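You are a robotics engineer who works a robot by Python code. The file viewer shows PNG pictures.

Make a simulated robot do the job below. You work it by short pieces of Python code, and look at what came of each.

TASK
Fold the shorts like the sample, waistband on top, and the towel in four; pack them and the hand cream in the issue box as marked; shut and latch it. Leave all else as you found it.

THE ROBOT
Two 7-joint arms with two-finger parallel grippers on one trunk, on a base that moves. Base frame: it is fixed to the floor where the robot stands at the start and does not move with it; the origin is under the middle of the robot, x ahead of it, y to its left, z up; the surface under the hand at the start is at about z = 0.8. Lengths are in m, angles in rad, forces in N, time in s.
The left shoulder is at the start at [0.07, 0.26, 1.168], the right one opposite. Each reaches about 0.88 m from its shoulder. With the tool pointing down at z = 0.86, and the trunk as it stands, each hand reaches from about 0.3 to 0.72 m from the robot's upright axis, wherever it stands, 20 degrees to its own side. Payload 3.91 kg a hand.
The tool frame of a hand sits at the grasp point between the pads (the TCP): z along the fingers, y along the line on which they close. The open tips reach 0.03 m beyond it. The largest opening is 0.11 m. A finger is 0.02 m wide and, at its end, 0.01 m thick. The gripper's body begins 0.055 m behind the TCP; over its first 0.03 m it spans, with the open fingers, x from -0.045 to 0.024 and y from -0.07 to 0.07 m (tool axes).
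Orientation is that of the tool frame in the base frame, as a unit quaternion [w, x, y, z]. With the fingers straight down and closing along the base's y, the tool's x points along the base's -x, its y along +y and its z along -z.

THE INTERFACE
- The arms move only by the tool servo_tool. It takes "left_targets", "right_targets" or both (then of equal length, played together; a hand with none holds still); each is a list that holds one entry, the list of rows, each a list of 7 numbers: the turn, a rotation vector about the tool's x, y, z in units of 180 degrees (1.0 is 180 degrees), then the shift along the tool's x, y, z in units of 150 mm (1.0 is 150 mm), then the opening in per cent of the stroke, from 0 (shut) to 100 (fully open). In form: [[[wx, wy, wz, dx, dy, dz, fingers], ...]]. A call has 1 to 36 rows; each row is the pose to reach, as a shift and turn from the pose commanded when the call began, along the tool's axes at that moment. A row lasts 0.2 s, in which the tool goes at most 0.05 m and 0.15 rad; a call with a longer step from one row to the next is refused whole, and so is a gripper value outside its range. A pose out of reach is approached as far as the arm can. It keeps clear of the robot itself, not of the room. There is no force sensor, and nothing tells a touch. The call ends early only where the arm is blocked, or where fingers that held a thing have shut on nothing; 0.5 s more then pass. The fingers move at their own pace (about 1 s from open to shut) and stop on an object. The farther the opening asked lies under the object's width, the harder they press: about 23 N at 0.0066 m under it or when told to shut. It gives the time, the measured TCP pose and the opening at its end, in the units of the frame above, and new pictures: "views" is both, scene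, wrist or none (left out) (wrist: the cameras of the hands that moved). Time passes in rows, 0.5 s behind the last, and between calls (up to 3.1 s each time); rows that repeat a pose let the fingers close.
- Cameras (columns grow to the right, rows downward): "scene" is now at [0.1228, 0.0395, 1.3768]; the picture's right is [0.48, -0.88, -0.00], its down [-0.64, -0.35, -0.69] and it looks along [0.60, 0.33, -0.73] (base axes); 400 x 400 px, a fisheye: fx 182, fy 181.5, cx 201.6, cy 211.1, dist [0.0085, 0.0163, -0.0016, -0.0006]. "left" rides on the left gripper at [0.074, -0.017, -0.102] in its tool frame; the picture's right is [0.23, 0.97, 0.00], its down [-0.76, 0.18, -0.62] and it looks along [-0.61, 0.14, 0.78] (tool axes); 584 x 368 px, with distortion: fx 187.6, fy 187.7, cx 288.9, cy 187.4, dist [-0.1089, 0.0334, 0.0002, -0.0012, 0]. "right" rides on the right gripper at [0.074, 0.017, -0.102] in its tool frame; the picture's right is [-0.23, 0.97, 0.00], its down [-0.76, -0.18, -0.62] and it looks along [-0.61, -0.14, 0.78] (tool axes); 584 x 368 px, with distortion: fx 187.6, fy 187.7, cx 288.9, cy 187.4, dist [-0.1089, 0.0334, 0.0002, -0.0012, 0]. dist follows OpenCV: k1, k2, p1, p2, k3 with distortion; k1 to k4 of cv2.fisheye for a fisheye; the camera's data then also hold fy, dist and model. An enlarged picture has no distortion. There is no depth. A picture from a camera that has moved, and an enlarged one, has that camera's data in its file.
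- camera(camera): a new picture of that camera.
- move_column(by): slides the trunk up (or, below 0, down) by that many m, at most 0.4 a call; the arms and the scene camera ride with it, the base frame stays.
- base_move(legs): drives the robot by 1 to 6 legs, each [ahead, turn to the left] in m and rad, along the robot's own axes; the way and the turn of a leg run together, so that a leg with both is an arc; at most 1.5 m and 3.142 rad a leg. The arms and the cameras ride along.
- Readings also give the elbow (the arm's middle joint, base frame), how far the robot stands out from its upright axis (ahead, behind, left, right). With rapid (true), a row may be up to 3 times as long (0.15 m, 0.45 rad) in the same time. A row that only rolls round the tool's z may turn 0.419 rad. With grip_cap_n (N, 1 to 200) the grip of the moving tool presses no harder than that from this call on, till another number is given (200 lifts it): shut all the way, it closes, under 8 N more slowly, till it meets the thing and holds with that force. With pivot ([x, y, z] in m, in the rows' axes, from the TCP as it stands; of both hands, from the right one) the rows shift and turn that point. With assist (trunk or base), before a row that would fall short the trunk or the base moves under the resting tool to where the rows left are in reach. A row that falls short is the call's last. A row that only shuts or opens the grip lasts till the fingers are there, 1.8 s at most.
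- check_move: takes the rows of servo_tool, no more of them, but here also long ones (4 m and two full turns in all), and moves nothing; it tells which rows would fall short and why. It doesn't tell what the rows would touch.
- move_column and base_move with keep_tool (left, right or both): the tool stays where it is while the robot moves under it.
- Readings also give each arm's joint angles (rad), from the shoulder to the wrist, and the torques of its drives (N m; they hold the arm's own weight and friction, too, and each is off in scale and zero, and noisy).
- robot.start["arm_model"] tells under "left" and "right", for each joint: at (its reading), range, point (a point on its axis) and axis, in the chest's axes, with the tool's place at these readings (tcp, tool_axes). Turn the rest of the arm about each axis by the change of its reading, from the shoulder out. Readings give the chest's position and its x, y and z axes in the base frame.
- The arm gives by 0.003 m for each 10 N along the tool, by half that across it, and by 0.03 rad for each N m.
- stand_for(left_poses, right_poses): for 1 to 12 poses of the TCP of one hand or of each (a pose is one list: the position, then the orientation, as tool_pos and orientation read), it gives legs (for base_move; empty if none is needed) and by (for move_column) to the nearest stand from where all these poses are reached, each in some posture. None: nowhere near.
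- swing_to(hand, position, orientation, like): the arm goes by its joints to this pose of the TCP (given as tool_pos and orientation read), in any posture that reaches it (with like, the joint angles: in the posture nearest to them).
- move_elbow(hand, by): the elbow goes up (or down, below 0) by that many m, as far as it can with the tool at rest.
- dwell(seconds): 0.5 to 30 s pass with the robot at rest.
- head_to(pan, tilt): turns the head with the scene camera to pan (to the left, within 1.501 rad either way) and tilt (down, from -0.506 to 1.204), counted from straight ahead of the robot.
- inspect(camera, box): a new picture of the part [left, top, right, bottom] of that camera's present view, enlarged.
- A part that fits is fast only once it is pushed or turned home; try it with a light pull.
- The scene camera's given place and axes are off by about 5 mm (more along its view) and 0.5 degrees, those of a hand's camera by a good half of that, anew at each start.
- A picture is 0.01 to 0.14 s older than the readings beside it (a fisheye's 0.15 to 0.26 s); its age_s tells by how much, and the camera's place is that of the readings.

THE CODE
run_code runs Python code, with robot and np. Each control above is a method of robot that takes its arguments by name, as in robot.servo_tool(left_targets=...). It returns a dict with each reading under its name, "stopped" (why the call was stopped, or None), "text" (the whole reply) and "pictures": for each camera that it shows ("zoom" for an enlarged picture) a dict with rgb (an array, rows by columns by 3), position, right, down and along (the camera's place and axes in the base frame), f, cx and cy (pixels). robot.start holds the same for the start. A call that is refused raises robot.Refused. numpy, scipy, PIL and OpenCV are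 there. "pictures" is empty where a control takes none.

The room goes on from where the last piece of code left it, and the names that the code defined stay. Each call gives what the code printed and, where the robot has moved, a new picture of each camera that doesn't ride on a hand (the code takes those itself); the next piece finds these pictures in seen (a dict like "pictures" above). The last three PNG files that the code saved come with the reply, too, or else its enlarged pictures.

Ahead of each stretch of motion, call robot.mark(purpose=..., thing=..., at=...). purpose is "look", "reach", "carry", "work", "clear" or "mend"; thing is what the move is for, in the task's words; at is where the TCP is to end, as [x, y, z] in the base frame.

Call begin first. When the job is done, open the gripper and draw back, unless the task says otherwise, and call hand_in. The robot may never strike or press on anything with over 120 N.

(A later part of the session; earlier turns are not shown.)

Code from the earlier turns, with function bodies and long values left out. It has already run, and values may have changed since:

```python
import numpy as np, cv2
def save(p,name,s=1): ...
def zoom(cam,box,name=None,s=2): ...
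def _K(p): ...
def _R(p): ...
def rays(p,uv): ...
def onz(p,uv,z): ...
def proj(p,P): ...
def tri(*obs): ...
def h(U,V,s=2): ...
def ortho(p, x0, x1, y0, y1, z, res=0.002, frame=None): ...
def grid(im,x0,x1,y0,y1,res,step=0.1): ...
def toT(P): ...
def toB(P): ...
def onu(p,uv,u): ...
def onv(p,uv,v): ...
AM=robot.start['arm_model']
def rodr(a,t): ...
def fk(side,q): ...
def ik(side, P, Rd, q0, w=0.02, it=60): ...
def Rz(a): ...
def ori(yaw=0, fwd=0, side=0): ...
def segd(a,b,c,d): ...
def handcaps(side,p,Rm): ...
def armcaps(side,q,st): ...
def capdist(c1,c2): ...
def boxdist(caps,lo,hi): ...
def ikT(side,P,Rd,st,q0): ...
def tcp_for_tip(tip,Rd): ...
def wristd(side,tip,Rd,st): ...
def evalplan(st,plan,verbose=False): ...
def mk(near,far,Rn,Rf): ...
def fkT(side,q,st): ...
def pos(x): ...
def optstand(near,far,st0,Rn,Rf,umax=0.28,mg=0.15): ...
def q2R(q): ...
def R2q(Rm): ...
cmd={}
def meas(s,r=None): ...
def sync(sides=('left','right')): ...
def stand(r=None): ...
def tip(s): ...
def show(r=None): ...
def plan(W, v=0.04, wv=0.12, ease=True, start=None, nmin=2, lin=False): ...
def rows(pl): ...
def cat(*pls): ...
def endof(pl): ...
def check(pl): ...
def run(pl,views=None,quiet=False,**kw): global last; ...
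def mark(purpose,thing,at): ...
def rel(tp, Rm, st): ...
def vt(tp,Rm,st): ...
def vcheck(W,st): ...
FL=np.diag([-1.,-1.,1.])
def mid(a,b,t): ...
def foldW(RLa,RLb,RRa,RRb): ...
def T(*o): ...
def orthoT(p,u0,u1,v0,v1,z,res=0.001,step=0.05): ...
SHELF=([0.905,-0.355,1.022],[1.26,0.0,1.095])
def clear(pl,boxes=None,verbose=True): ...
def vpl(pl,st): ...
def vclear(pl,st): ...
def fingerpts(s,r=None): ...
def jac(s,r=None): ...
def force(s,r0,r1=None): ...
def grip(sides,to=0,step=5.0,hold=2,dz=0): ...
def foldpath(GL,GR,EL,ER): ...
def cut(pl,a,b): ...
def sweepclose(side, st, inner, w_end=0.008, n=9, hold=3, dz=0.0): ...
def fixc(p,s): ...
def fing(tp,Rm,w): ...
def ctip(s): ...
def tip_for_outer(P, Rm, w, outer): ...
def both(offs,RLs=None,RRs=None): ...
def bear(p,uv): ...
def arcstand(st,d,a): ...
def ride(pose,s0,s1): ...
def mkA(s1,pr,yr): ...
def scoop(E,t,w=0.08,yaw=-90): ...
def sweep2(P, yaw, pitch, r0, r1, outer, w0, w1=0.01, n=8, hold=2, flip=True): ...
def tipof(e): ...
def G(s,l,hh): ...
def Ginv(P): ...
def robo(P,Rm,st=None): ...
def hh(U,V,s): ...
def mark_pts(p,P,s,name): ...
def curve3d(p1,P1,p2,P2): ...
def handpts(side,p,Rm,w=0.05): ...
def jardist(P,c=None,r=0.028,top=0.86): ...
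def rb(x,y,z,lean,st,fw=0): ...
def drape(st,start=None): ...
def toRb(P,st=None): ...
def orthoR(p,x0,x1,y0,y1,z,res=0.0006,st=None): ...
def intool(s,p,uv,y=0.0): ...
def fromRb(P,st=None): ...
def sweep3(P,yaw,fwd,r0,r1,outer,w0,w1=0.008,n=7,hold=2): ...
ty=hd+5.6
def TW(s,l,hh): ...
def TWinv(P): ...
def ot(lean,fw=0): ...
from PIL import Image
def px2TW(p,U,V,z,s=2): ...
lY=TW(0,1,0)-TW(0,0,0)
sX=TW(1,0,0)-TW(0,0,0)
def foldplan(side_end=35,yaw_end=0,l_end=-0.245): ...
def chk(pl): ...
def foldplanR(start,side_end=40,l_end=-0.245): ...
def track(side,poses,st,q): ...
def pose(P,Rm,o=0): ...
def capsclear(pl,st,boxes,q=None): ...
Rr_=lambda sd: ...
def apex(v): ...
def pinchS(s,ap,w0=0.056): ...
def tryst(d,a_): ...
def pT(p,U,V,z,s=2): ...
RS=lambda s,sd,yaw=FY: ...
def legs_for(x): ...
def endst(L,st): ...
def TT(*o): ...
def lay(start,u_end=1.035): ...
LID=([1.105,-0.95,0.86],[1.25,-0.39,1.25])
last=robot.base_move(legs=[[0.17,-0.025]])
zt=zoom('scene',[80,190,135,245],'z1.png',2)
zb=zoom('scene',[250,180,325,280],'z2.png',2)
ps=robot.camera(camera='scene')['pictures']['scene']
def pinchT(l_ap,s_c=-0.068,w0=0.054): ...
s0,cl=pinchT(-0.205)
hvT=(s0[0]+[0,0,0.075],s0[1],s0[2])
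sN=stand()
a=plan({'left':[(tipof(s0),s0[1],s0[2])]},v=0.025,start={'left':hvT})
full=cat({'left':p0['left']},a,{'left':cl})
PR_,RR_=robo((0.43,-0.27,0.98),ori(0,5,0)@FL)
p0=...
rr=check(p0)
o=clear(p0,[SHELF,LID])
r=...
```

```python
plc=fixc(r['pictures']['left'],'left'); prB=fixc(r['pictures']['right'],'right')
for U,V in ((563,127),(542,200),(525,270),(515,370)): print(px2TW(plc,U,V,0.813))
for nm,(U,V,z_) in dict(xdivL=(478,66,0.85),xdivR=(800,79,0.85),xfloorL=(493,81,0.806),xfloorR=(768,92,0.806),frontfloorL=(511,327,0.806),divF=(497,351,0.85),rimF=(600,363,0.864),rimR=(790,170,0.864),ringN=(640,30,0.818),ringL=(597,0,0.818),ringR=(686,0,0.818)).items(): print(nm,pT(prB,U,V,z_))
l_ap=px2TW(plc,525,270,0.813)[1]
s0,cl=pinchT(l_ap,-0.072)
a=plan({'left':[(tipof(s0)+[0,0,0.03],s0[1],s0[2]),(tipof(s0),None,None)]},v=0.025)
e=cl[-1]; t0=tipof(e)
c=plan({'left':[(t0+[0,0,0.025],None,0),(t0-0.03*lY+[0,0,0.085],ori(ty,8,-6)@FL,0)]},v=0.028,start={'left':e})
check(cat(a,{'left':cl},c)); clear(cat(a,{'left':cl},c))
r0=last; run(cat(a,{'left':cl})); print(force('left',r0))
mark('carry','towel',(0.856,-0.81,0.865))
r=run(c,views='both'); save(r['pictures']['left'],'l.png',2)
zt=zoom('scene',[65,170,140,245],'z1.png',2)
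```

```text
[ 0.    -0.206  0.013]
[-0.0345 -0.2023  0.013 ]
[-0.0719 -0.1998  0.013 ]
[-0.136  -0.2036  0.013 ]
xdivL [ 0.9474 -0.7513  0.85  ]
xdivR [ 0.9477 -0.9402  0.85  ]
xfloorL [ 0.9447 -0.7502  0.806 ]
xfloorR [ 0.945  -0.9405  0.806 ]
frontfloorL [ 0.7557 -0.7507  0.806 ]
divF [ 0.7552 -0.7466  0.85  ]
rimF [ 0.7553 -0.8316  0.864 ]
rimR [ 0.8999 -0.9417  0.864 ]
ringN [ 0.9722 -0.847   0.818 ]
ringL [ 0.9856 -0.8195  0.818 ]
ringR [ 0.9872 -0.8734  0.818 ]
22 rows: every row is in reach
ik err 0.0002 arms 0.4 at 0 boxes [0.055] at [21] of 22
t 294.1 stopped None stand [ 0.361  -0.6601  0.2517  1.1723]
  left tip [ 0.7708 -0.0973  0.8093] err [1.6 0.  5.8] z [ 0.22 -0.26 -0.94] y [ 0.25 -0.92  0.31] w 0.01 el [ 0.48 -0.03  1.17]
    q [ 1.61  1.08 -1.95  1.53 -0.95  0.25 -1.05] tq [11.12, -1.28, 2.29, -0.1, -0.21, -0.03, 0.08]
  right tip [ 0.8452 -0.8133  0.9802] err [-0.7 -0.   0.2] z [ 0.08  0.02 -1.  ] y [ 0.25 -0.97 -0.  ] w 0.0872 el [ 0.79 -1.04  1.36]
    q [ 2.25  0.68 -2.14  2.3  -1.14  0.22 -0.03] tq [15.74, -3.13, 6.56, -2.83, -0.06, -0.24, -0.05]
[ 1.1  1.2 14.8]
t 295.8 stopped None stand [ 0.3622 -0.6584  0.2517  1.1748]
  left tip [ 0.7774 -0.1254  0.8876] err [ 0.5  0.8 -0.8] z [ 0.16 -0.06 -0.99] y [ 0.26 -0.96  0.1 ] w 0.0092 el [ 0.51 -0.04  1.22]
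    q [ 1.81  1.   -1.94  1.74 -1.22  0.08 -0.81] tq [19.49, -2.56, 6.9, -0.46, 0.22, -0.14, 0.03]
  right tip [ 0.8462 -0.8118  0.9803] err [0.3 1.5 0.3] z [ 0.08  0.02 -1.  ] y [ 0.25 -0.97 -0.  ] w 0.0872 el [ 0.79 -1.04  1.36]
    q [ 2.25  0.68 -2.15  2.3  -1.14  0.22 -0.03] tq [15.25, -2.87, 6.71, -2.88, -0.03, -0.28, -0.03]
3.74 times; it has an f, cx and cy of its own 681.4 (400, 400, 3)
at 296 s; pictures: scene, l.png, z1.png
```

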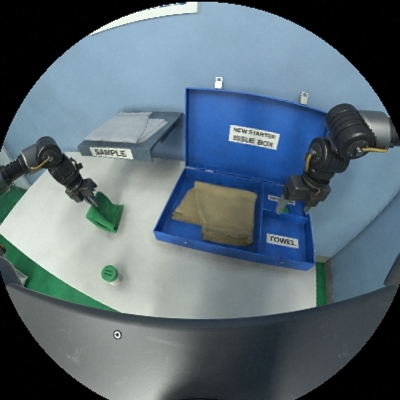

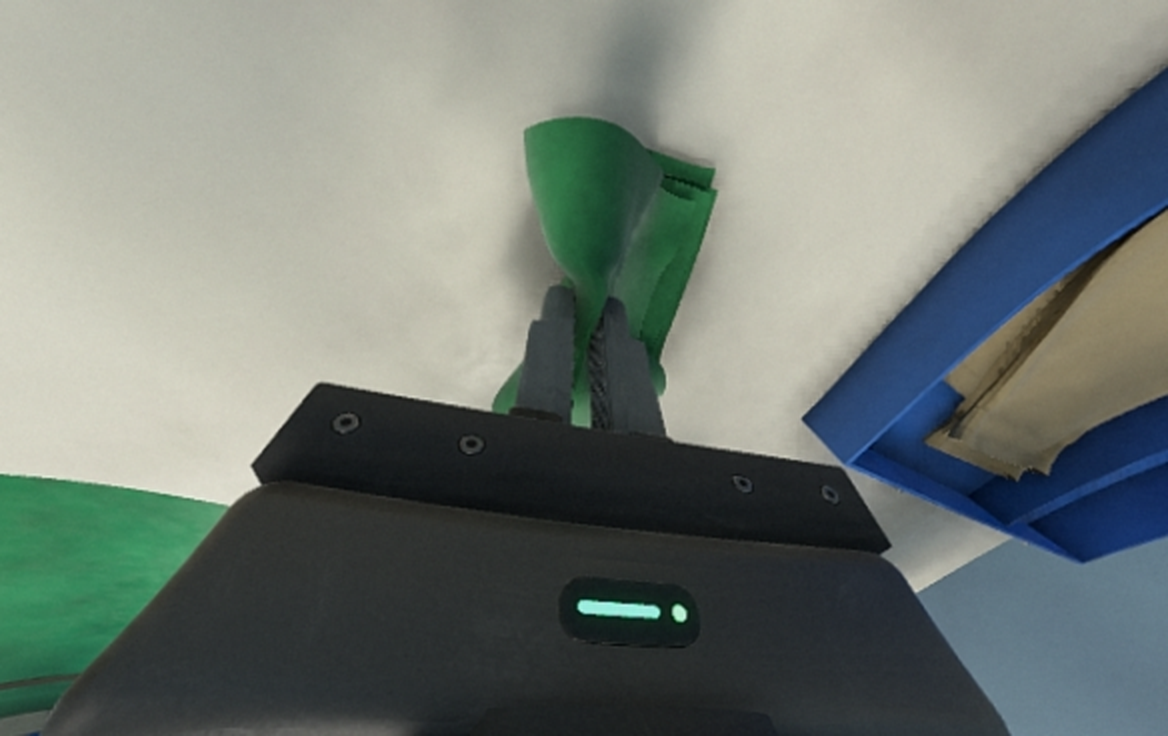

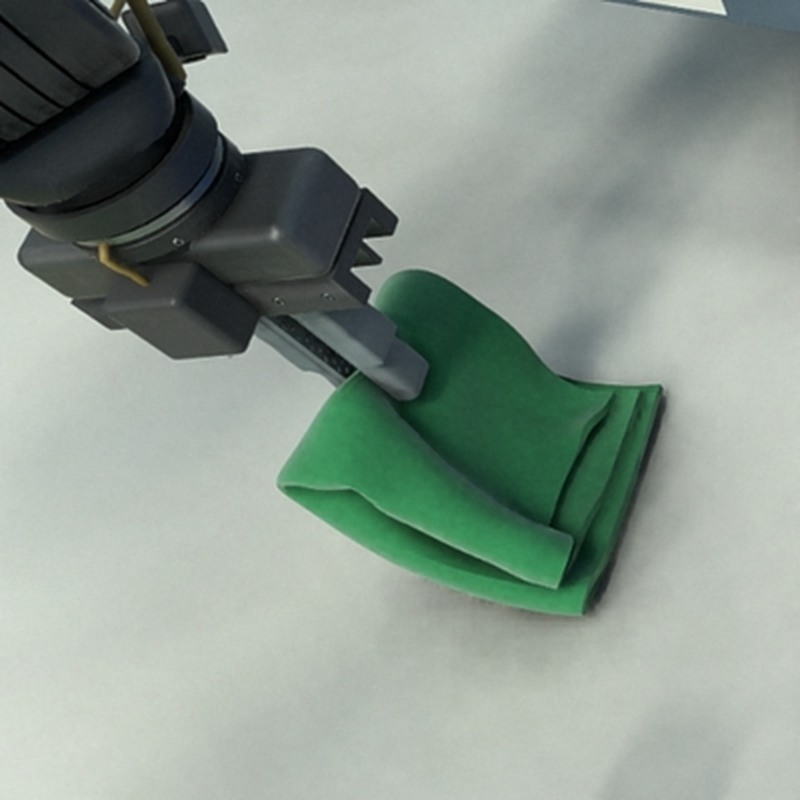

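```python
sN=stand(); sT=sN.copy(); sT[2]=-0.42
carT=ride(pose((0.85,-0.89,1.0),ori(0,8,0)@FL),sT,sN); print(tipof(carT))
c=plan({'left':[((0.76,-0.165,0.955),ori(ty+2,8,-2)@FL,0),((0.765,-0.33,1.0),mid(cmd['left'][1],carT[1],0.6),0),(tipof(carT),carT[1],0)]},v=0.036)
rr=check(c); o=clear(c,[SHELF,LID])
q0={s:np.array(last[s+'_joint angles']) for s in AM}
_,qq=capsclear(c,sN,[SHELF]); 
print([round(min(boxdist(armcaps(s,qq[s],sN+[0,0,(sT[2]-sN[2])*t,0]),*LID) for s in AM),3) for t in np.linspace(0,1,6)])
if 'every row' in rr['text'] and o[:,2].min()>0.02:
    run(c)
    last=robot.base_move(legs=[[0,float(sT[2]-sN[2])]]); sync(); show()
    pl_=robot.camera(camera='left')['pictures']['left']; pr_=robot.camera(camera='right')['pictures']['right']
    save(pl_,'l.png',2); save(pr_,'r.png',2)
    zt=zoom('scene',[140,150,260,280],'z1.png',2)
```

```text
[ 0.8881 -0.5361  1.    ]
16 rows: every row is in reach
ik err 0.0001 arms 0.13 at 15 boxes [0.058 0.156] at [ 0 15] of 16
[np.float64(0.156), np.float64(0.139), np.float64(0.131), np.float64(0.135), np.float64(0.148), np.float64(0.172)]
t 299.5 stopped None stand [ 0.3623 -0.6589  0.2517  1.1718]
  left tip [ 0.8892 -0.5357  0.9998] err [ 1.   0.4 -0.2] z [ 0.11  0.09 -0.99] y [ 0.62 -0.78 -0.  ] w 0.0089 el [ 0.7  -0.38  1.35]
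    q [ 2.09 -0.12 -1.98  1.45 -1.22  0.44  0.41] tq [23.11, 5.65, 4.86, -4.1, -0.33, -0.03, 0.18]
  right tip [ 0.8464 -0.8123  0.9797] err [ 0.5  0.9 -0.3] z [ 0.08  0.02 -1.  ] y [ 0.25 -0.97 -0.  ] w 0.0872 el [ 0.79 -1.04  1.35]
    q [ 2.25  0.68 -2.14  2.3  -1.14  0.22 -0.04] tq [15.52, -2.69, 6.45, -2.89, 0.02, -0.18, -0.05]
t 302.0 stopped None stand [ 0.3629 -0.6585 -0.422   1.1718]
  left tip [ 0.852  -0.8911  0.9992] err [0. 0. 0.] z [ 0.13 -0.   -0.99] y [-0. -1.  0.] w 0.0089 el [ 0.8  -0.65  1.35]
    q [ 2.09 -0.12 -1.98  1.45 -1.22  0.44  0.4 ] tq [22.34, 4.99, 4.86, -4.03, 0.04, -0.12, -0.11]
  right tip [ 0.6455 -1.0804  0.9797] err [0. 0. 0.] z [ 0.08 -0.03 -1.  ] y [-0.41 -0.91 -0.  ] w 0.0872 el [ 0.46 -1.23  1.35]
    q [ 2.25  0.68 -2.14  2.3  -1.14  0.22 -0.03] tq [16.2, -2.48, 6.41, -2.19, -0.15, -0.16, 0.01]
2.82 times; it has an f, cx and cy of its own 514.1 (400, 400, 3)
at 304 s; pictures: scene, l.png, r.png, z1.png
```

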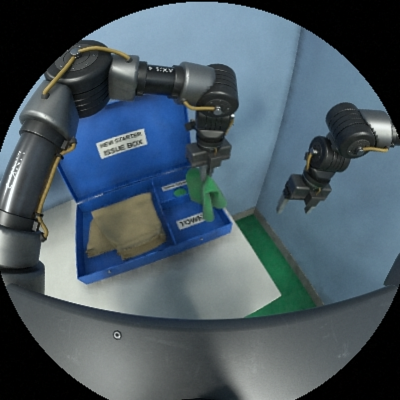

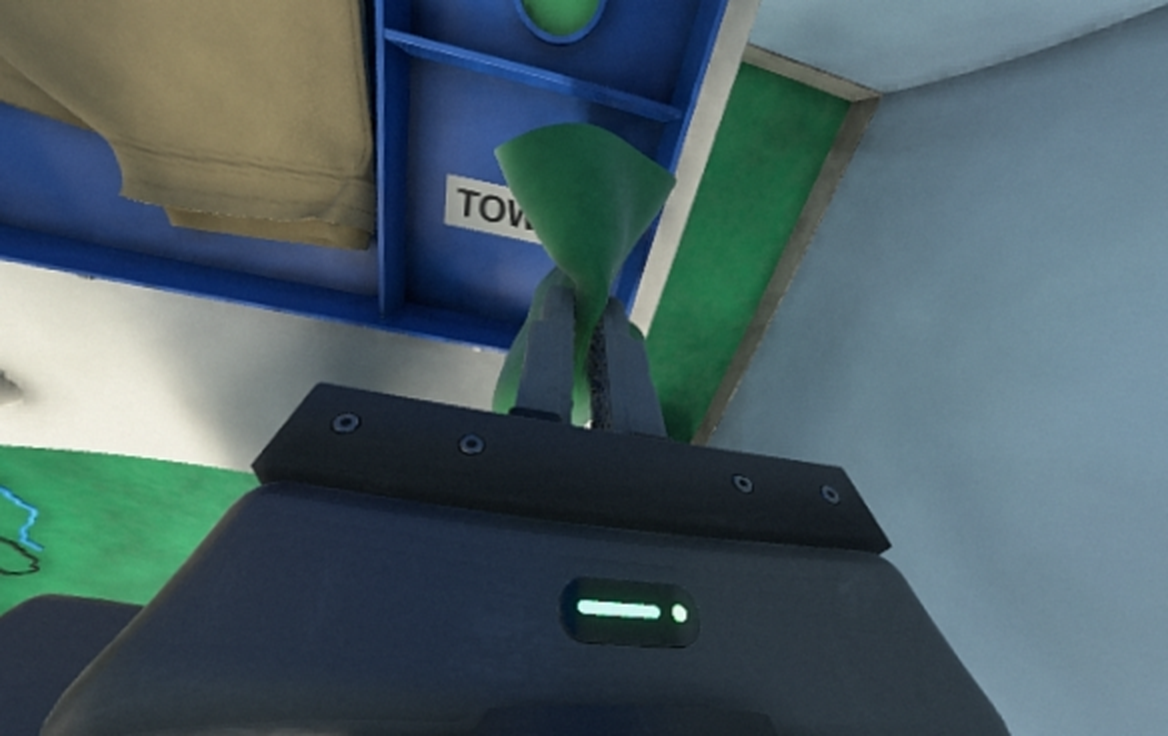

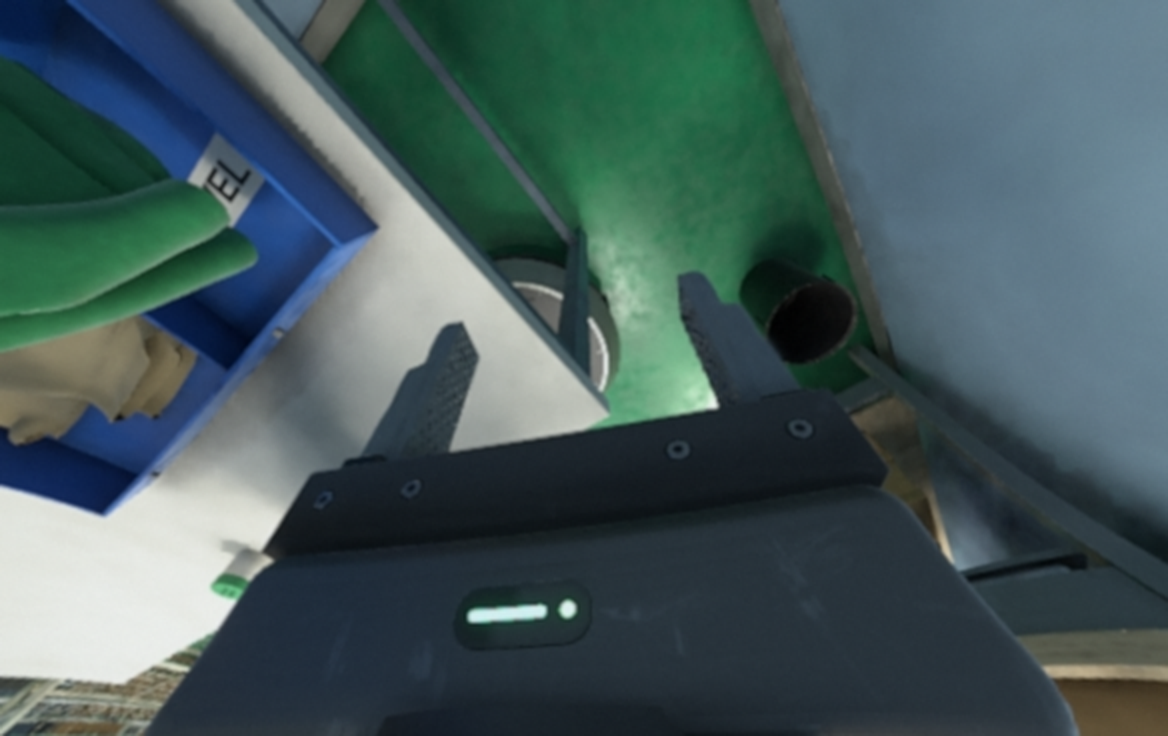

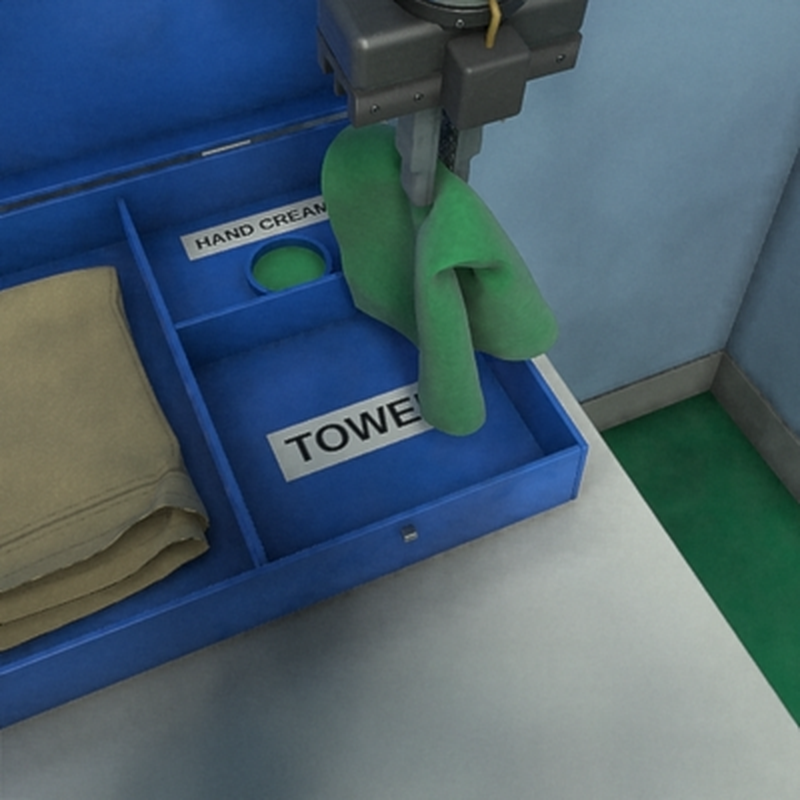

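```python
prc=fixc(pr_,'right'); plc=fixc(pl_,'left')
print('left tube end',TT((zt,h(452,428)),(prc,h(252,256))))
print('right tube end',TT((zt,h(530,352)),(prc,h(222,205))))
print('far top',TT((zt,h(345,130)),(plc,h(540,127))), TT((zt,h(323,180)),(plc,h(497,150))))
print('far low', onu(zt,h(357,305),0.915).round(3), onu(prc,h(168,178),0.915).round(3))
for nm,(U,V,z_) in dict(xfloorL=(412,57,0.806),frontfloorL=(405,305,0.806),xdivR=(680,113,0.85),rimR=(700,60,0.864)).items(): print(nm,pT(plc,U,V,z_))
print(ctip('left'))
```

```text
left tube end (array([ 0.7936, -0.8835,  0.8603]), array([0.0057, 0.0057]))
right tube end (array([ 0.8029, -0.9364,  0.8996]), array([0.0031, 0.0031]))
far top (array([ 0.9113, -0.8642,  1.0123]), array([0.0016, 0.0016])) (array([ 0.9027, -0.8477,  0.9891]), array([0.0002, 0.0002]))
far low [ 0.915 -0.868  0.863] [ 0.915 -0.793  0.75 ]
xfloorL [ 0.9479 -0.7502  0.806 ]
frontfloorL [ 0.7537 -0.7492  0.806 ]
xdivR [ 0.9505 -0.9408  0.85  ]
rimR [ 0.9781 -0.9402  0.864 ]
[ 0.852  -0.8911  0.9992]
at 304 s; pictures: none, as the robot has not moved
```

```python
RT=lambda sd: ori(0,8,sd)@FL
c=plan({'left':[((0.852,-0.897,0.992),RT(-18),0),((0.852,-0.888,0.965),RT(-33),0)]},v=0.025,wv=0.11)
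c2=plan({'left':[((0.852,-0.85,0.905),RT(-36),0),((0.852,-0.80,0.835),RT(-36),0)]},v=0.025,start=endof(c))
rr=check(cat(c,c2)); clear(cat(c,c2),[LID])
r=run(c,views='both'); save(r['pictures']['left'],'l.png',2)
pr_=robot.camera(camera='right')['pictures']['right']; save(pr_,'r.png',2)
zt=zoom('scene',[155,170,255,270],'z1.png',2)
```

```text
17 rows: every row is in reach
ik err 0.0001 arms 0.132 at 0 boxes [0.132] at [14] of 17
t 307.0 stopped None stand [ 0.3619 -0.6594 -0.4217  1.1718]
  left tip [ 0.8508 -0.8884  0.9646] err [-1.3 -0.4 -0.4] z [ 0.14 -0.54 -0.83] y [-0.   -0.84  0.55] w 0.0089 el [ 0.89 -0.52  1.28]
    q [ 1.88  0.3  -1.86  1.97 -0.85 -0.22  0.54] tq [22.63, 1.85, 7.22, -1.89, 1.13, -0.63, 0.13]
  right tip [ 0.6446 -1.0811  0.9797] err [-0.9 -0.8  0. ] z [ 0.08 -0.03 -1.  ] y [-0.41 -0.91 -0.  ] w 0.0872 el [ 0.46 -1.23  1.35]
    q [ 2.25  0.68 -2.14  2.3  -1.14  0.22 -0.03] tq [15.7, -3.29, 6.77, -2.94, -0.05, -0.22, -0.09]
3.76 times; it has an f, cx and cy of its own 684.5 (400, 400, 3)
at 308 s; pictures: scene, l.png, r.png, z1.png
```

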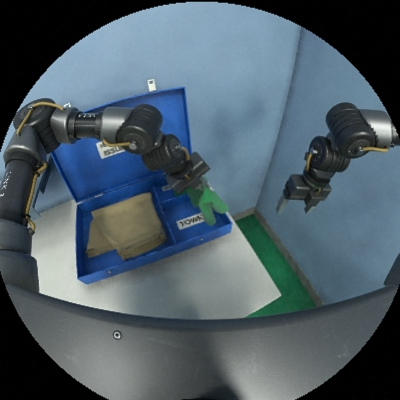

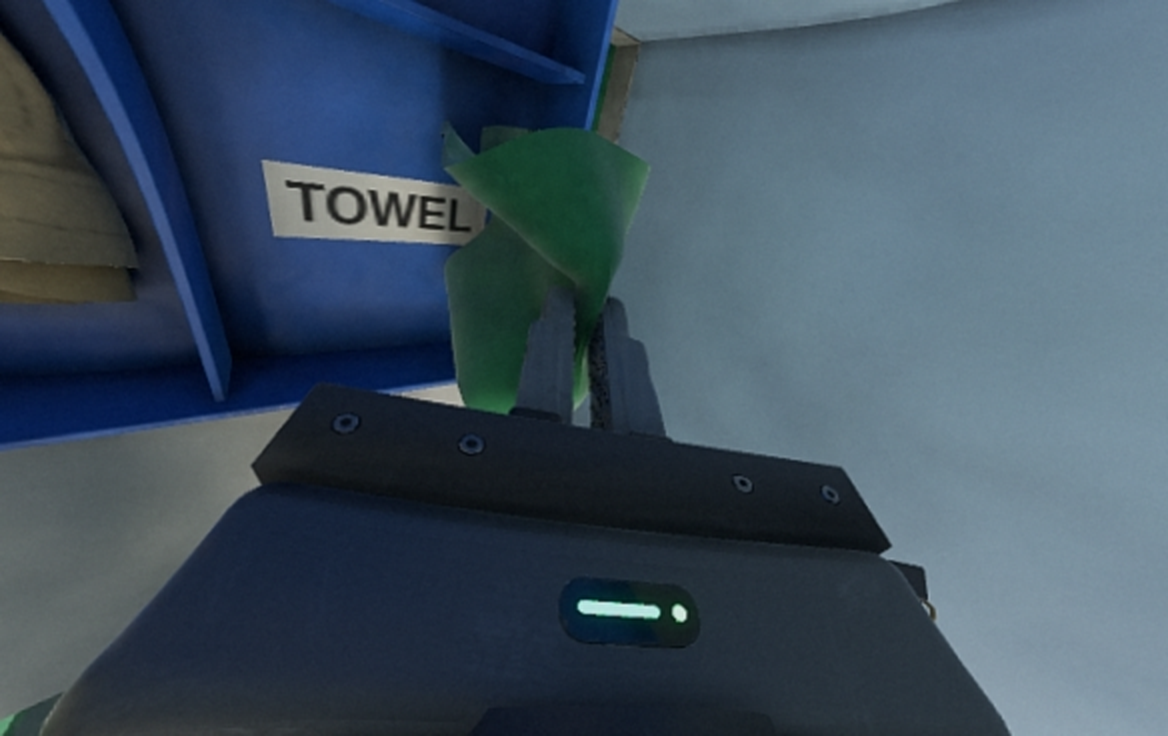

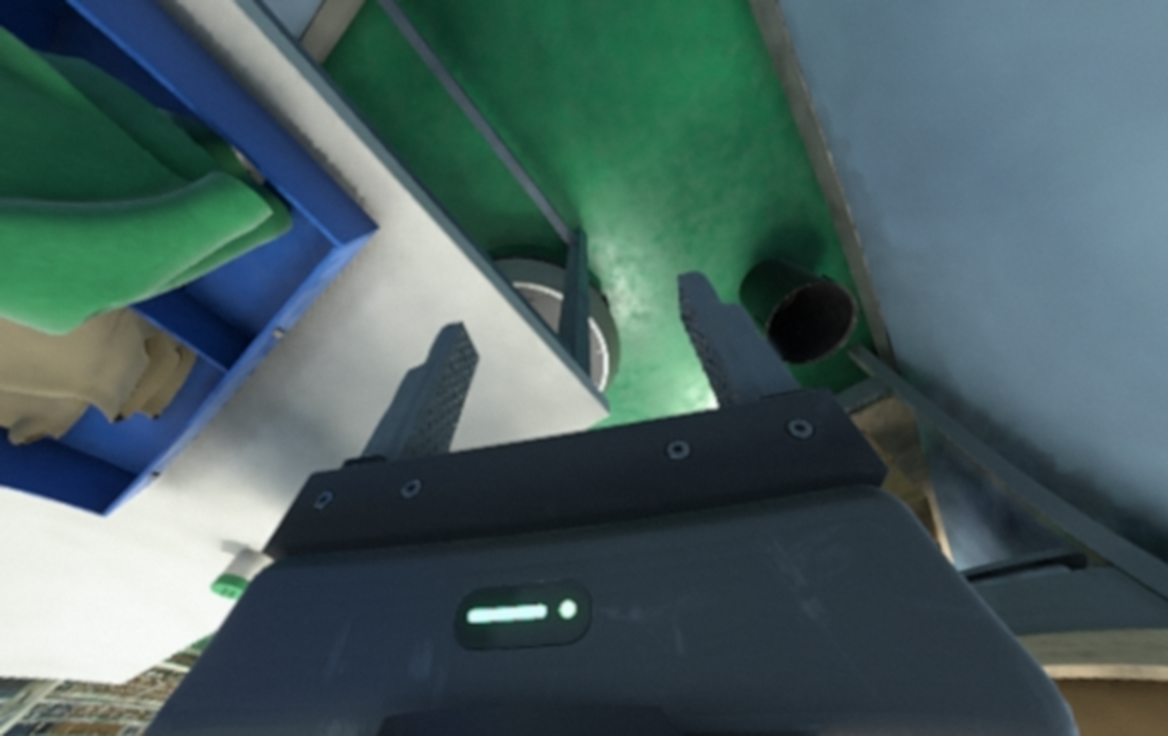

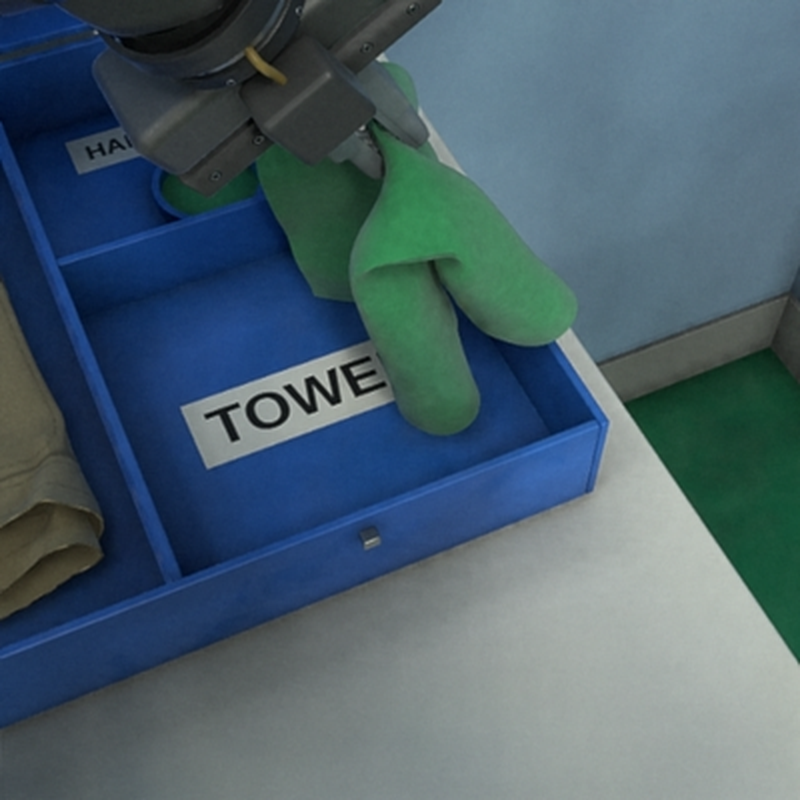

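```python
c=plan({'left':[((0.852,-0.883,0.943),RT(-35),0),((0.852,-0.835,0.918),RT(-36),0)]},v=0.018,wv=0.11)
r=run(c,views='both'); save(r['pictures']['left'],'l.png',2)
pr_=robot.camera(camera='right')['pictures']['right']; save(pr_,'r.png',2)
zt=zoom('scene',[155,170,255,270],'z1.png',2)
```

```text
t 309.7 stopped None stand [ 0.3622 -0.6592 -0.4217  1.1722]
  left tip [ 0.8516 -0.8355  0.9181] err [-0.5 -0.6  0.2] z [ 0.14 -0.58 -0.8 ] y [ 0.   -0.81  0.58] w 0.0089 el [ 0.91 -0.46  1.24]
    q [ 1.78  0.46 -1.92  2.11 -0.75 -0.37  0.43] tq [21.94, 0.51, 6.76, -0.65, 1.09, -0.37, 0.08]
  right tip [ 0.6449 -1.0809  0.9797] err [-0.7 -0.5  0. ] z [ 0.08 -0.03 -1.  ] y [-0.41 -0.91 -0.  ] w 0.0872 el [ 0.46 -1.23  1.35]
    q [ 2.25  0.68 -2.14  2.3  -1.14  0.22 -0.03] tq [15.19, -3.51, 6.76, -3.19, 0.07, -0.24, -0.03]
3.76 times; it has an f, cx and cy of its own 684.5 (400, 400, 3)
at 310 s; pictures: scene, l.png, r.png, z1.png
```

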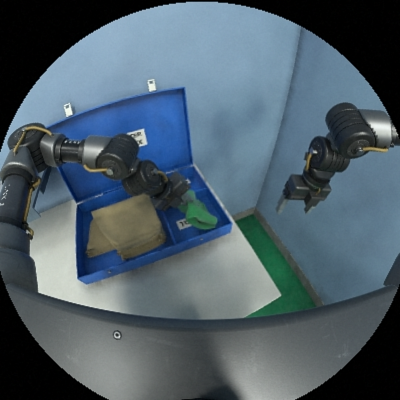

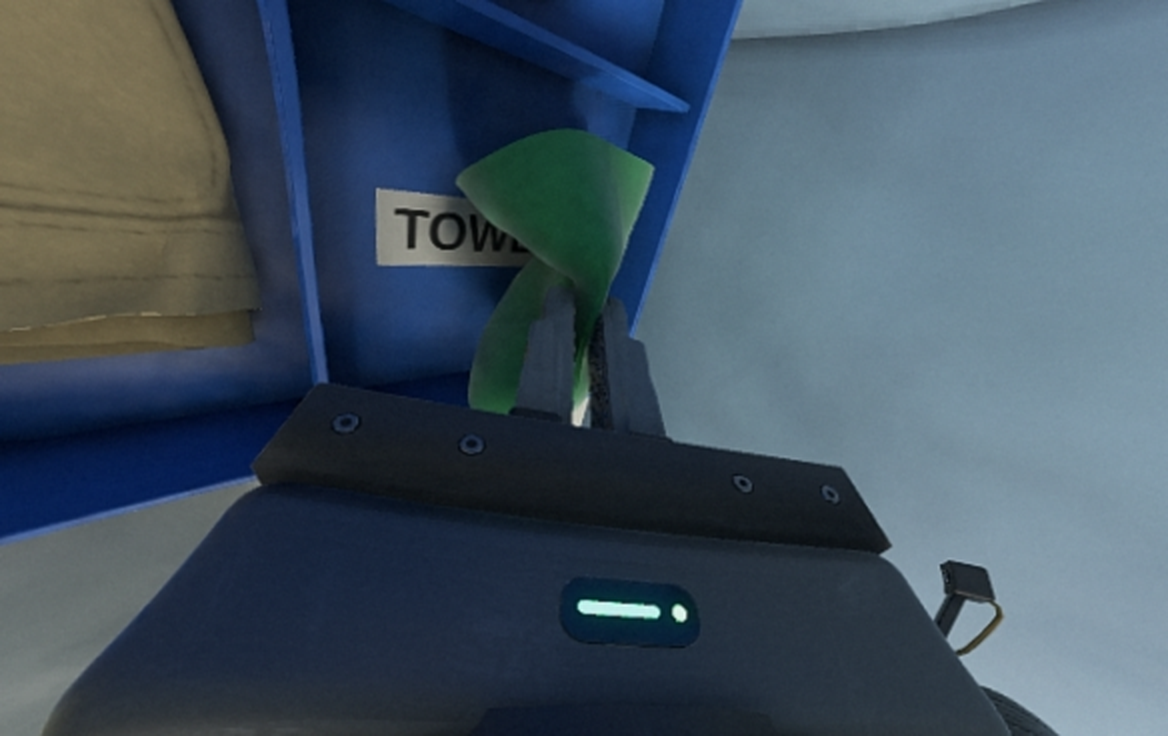

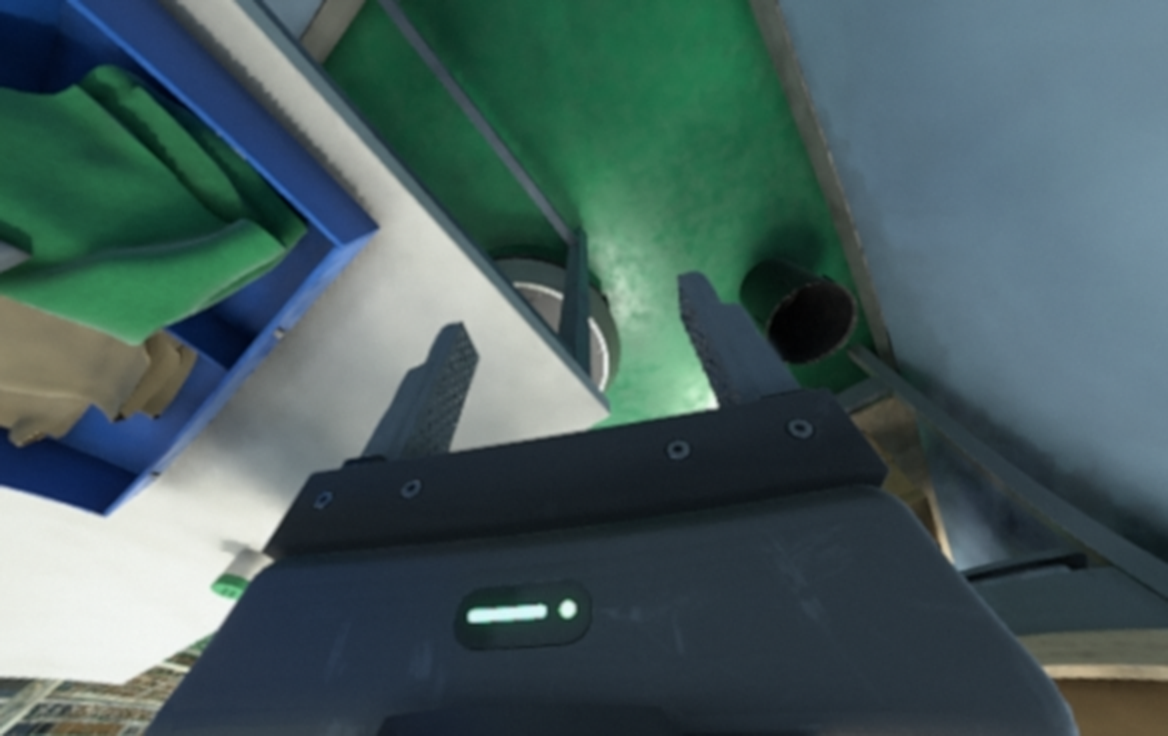

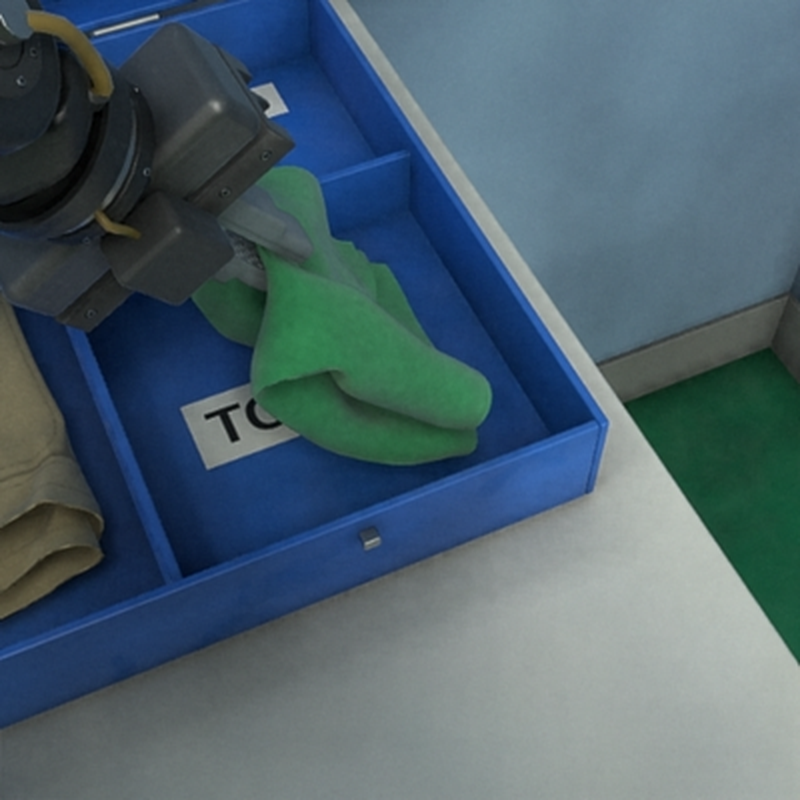

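```python
c=plan({'left':[((0.853,-0.808,0.885),RT(-36),0),((0.854,-0.80,0.838),RT(-36),0)]},v=0.02,wv=0.11)
rr=check(c)
hp=handpts('left',*c['left'][-1][:2],w=0.03); print('lowest over divider/shorts',hp[hp[:,1]>-0.752][:,2].min())
r=run(c,views='both'); save(r['pictures']['left'],'l.png',2)
pr_=robot.camera(camera='right')['pictures']['right']; save(pr_,'r.png',2)
zt=zoom('scene',[155,170,255,270],'z1.png',2)
```

```text
7 rows: every row is in reach
lowest over divider/shorts 0.8598855433777791
t 312.0 stopped None stand [ 0.3621 -0.6589 -0.4217  1.1714]
  left tip [ 0.8535 -0.8004  0.8383] err [-0.5 -0.5  0.4] z [ 0.14 -0.58 -0.8 ] y [ 0.   -0.81  0.58] w 0.0086 el [ 0.91 -0.43  1.17]
    q [ 1.6   0.55 -2.    2.1  -0.6  -0.5   0.2 ] tq [20.45, 1.29, 6.53, 0.89, 1.3, -0.29, -0.02]
  right tip [ 0.645  -1.0806  0.9798] err [-0.5 -0.2  0.1] z [ 0.08 -0.03 -1.  ] y [-0.41 -0.91 -0.  ] w 0.0872 el [ 0.46 -1.23  1.35]
    q [ 2.25  0.68 -2.14  2.3  -1.14  0.22 -0.03] tq [15.42, -3.47, 6.67, -2.81, -0.02, -0.23, -0.05]
3.76 times; it has an f, cx and cy of its own 684.5 (400, 400, 3)
at 312 s; pictures: scene, l.png, r.png, z1.png
```

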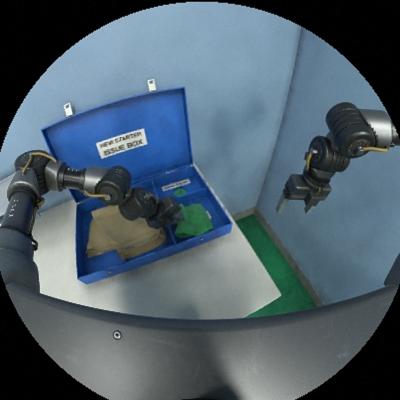

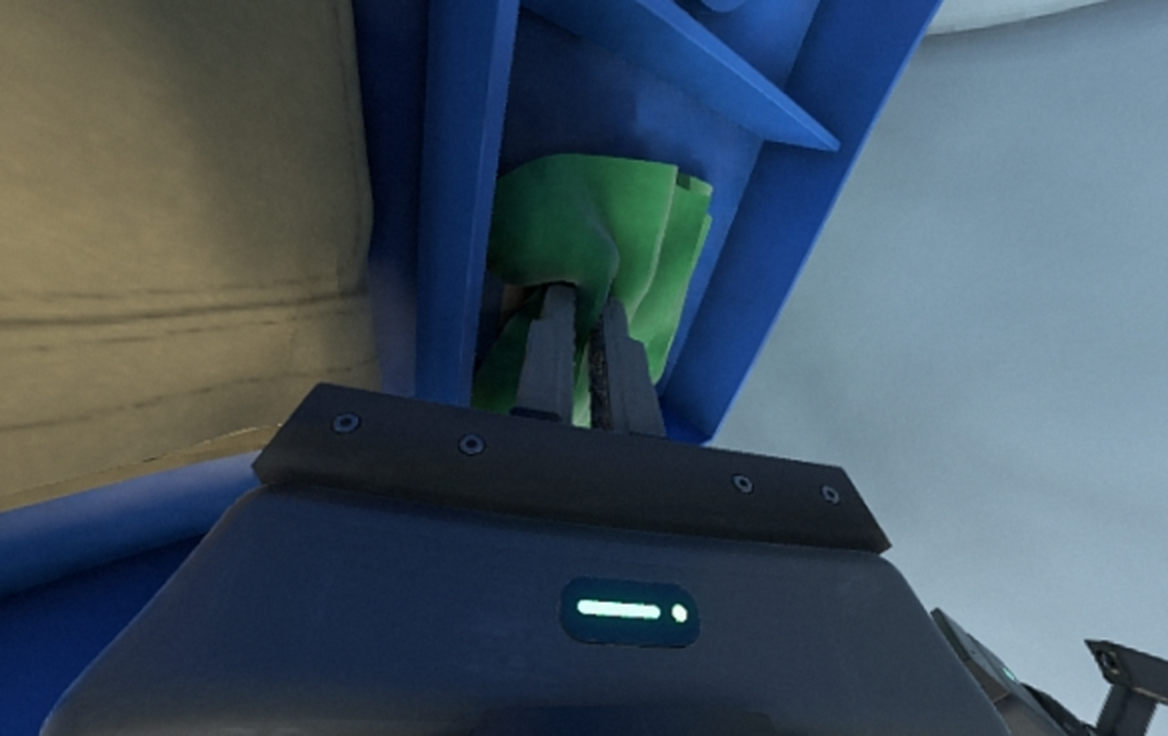

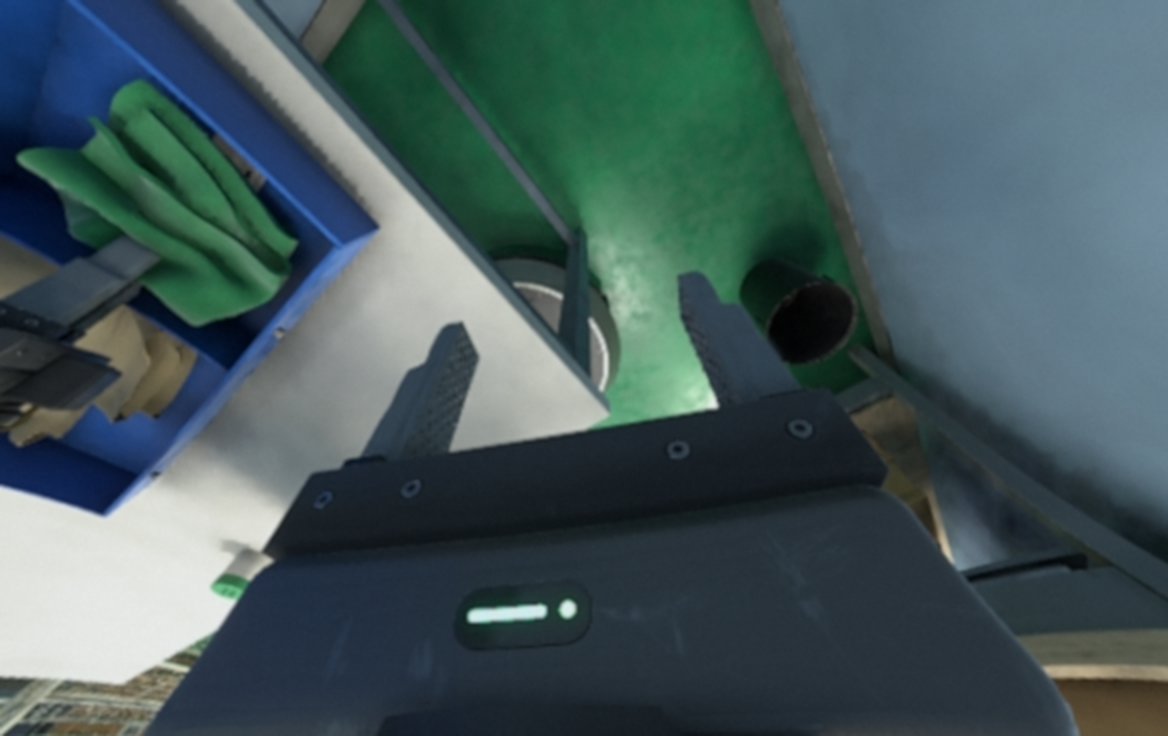

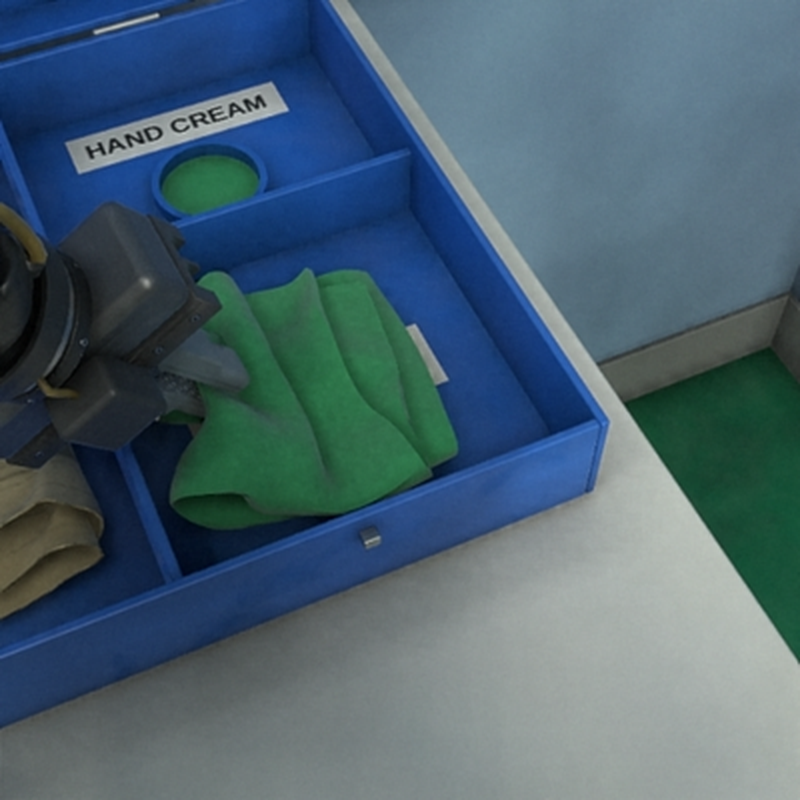

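```python
z1=zoom('scene',[172,196,220,244],'z1.png',2)
z2=zoom('right',[0,30,170,175],'z2.png',2)
z3=zoom('left',[235,60,375,210],'z3.png',2)
```

```text
8.18 times; it has an f, cx and cy of its own 1488.4 (400, 400, 3)
2.34 times; it has an f, cx and cy of its own 439.4 (372, 584, 3)
2.33 times; it has an f, cx and cy of its own 437.9 (372, 584, 3)
at 312 s; pictures: z1.png, z2.png, z3.png
```

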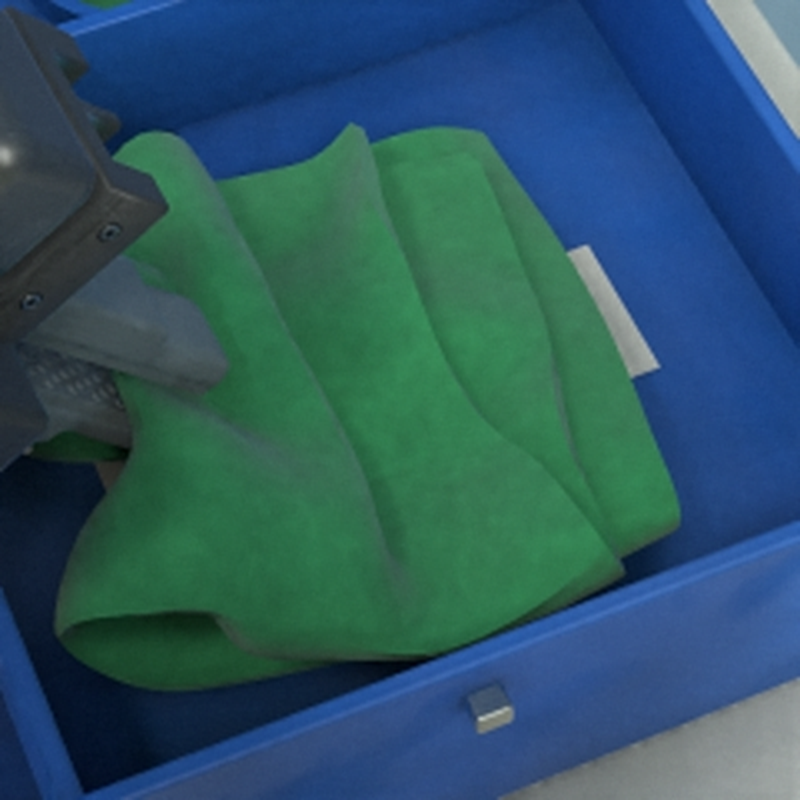

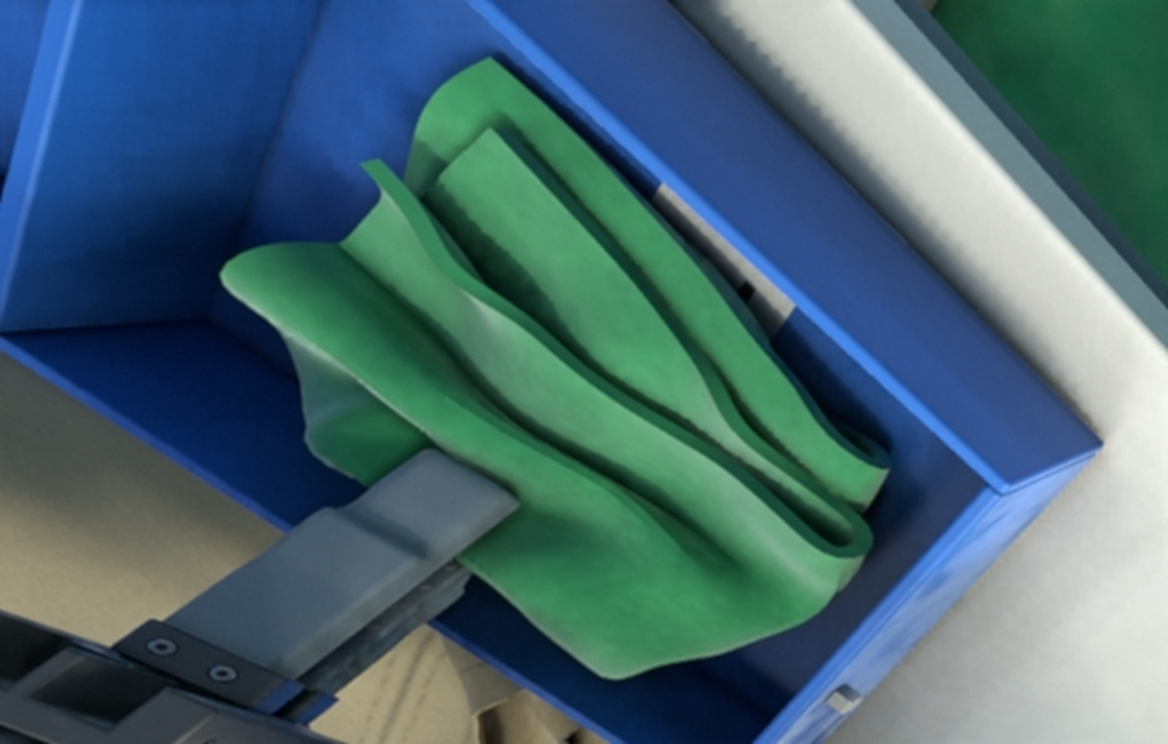

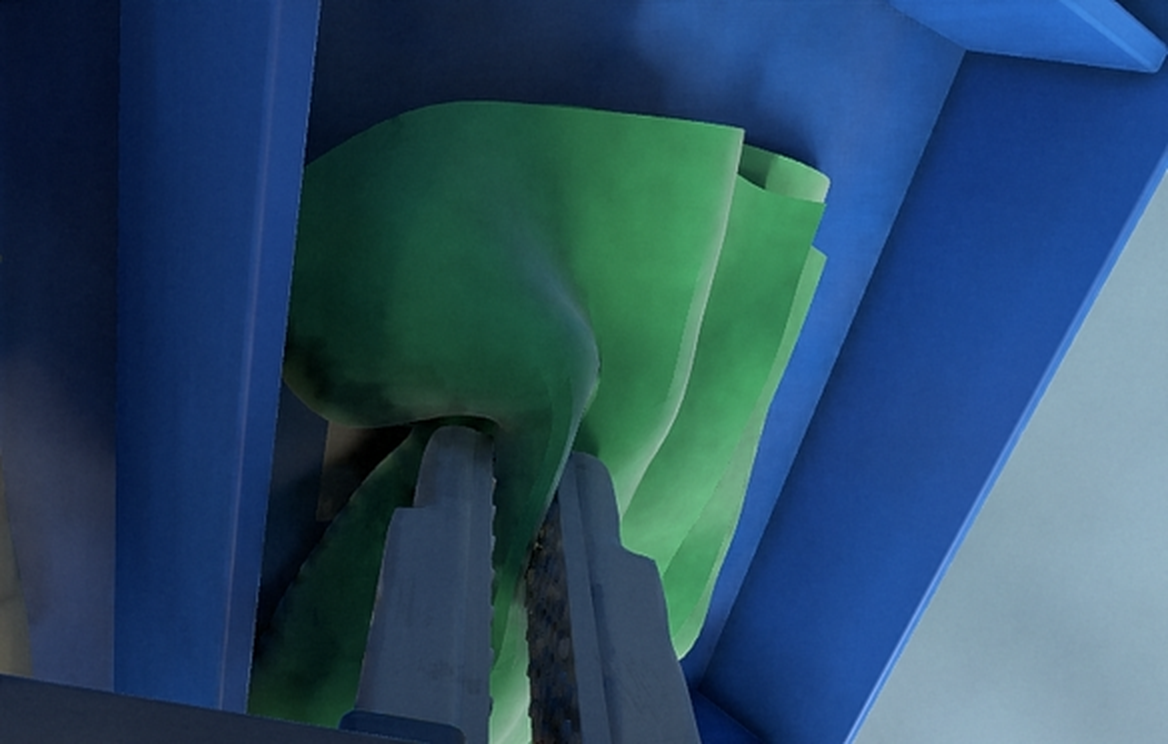

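```python
z2c=fixc(z2,'right'); z3c=fixc(z3,'left')
print('top far',TT((z1,h(352,125)),(z2c,h(368,161)),(z3c,h(743,128))))
print('3rd far',TT((z1,h(473,152)),(z2c,h(492,128)),(z3c,h(826,203))))
print('2nd far',TT((z1,h(480,131)),(z2c,h(492,58))))
print('top near',TT((z1,h(625,570)),(z2c,h(865,545))))
print('bot near',TT((z1,h(680,522)),(z2c,h(885,462))))
print('kink',TT((z1,h(58,633)),(z2c,h(610,677))))
print('farfold top',TT((z1,h(152,131)),(z2c,h(221,274))))
print('left cam: curl',pT(z3c,828,185,0.812),pT(z3c,770,152,0.81),'2nd corner',pT(z3c,826,255,0.81),pT(z3c,813,247,0.81))
print('scene edges',pT(z1,570,260,0.81),pT(z1,635,385,0.81),pT(z1,545,330,0.818),pT(z1,450,365,0.825))
```

```text
top far (array([ 0.9172, -0.8626,  0.8218]), array([0.0119, 0.0056, 0.0088]))
3rd far (array([ 0.9049, -0.8932,  0.8175]), array([0.0058, 0.0067, 0.0044]))
2nd far (array([ 0.9115, -0.9036,  0.8143]), array([0.0044, 0.0044]))
top near (array([ 0.7732, -0.8755,  0.8349]), array([0.0027, 0.0027]))
bot near (array([ 0.7868, -0.896 ,  0.8216]), array([0.0026, 0.0026]))
kink (array([ 0.8033, -0.7602,  0.8407]), array([0.0033, 0.0033]))
farfold top (array([ 0.9122, -0.8216,  0.8533]), array([0.0038, 0.0038]))
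left cam: curl [ 0.9123 -0.8958  0.812 ] [ 0.915  -0.8741  0.81  ] 2nd corner [ 0.8982 -0.9085  0.81  ] [ 0.8993 -0.902   0.81  ]
scene edges [ 0.8742 -0.9089  0.81  ] [ 0.8346 -0.907   0.81  ] [ 0.8522 -0.892   0.818 ] [ 0.8474 -0.8658  0.825 ]
at 312 s; pictures: none, as the robot has not moved
```

```python
z4=zoom('left',[330,72,372,125],'z4.png',2)
z5=zoom('right',[40,32,100,80],'z5.png',2)
z6=zoom('right',[105,85,165,150],'z6.png',2)
```

```text
6.30 times; it has an f, cx and cy of its own 1182.8 (372, 584, 3)
6.87 times; it has an f, cx and cy of its own 1289.2 (372, 584, 3)
5.11 times; it has an f, cx and cy of its own 959.2 (372, 584, 3)
at 312 s; pictures: z4.png, z5.png, z6.png
```

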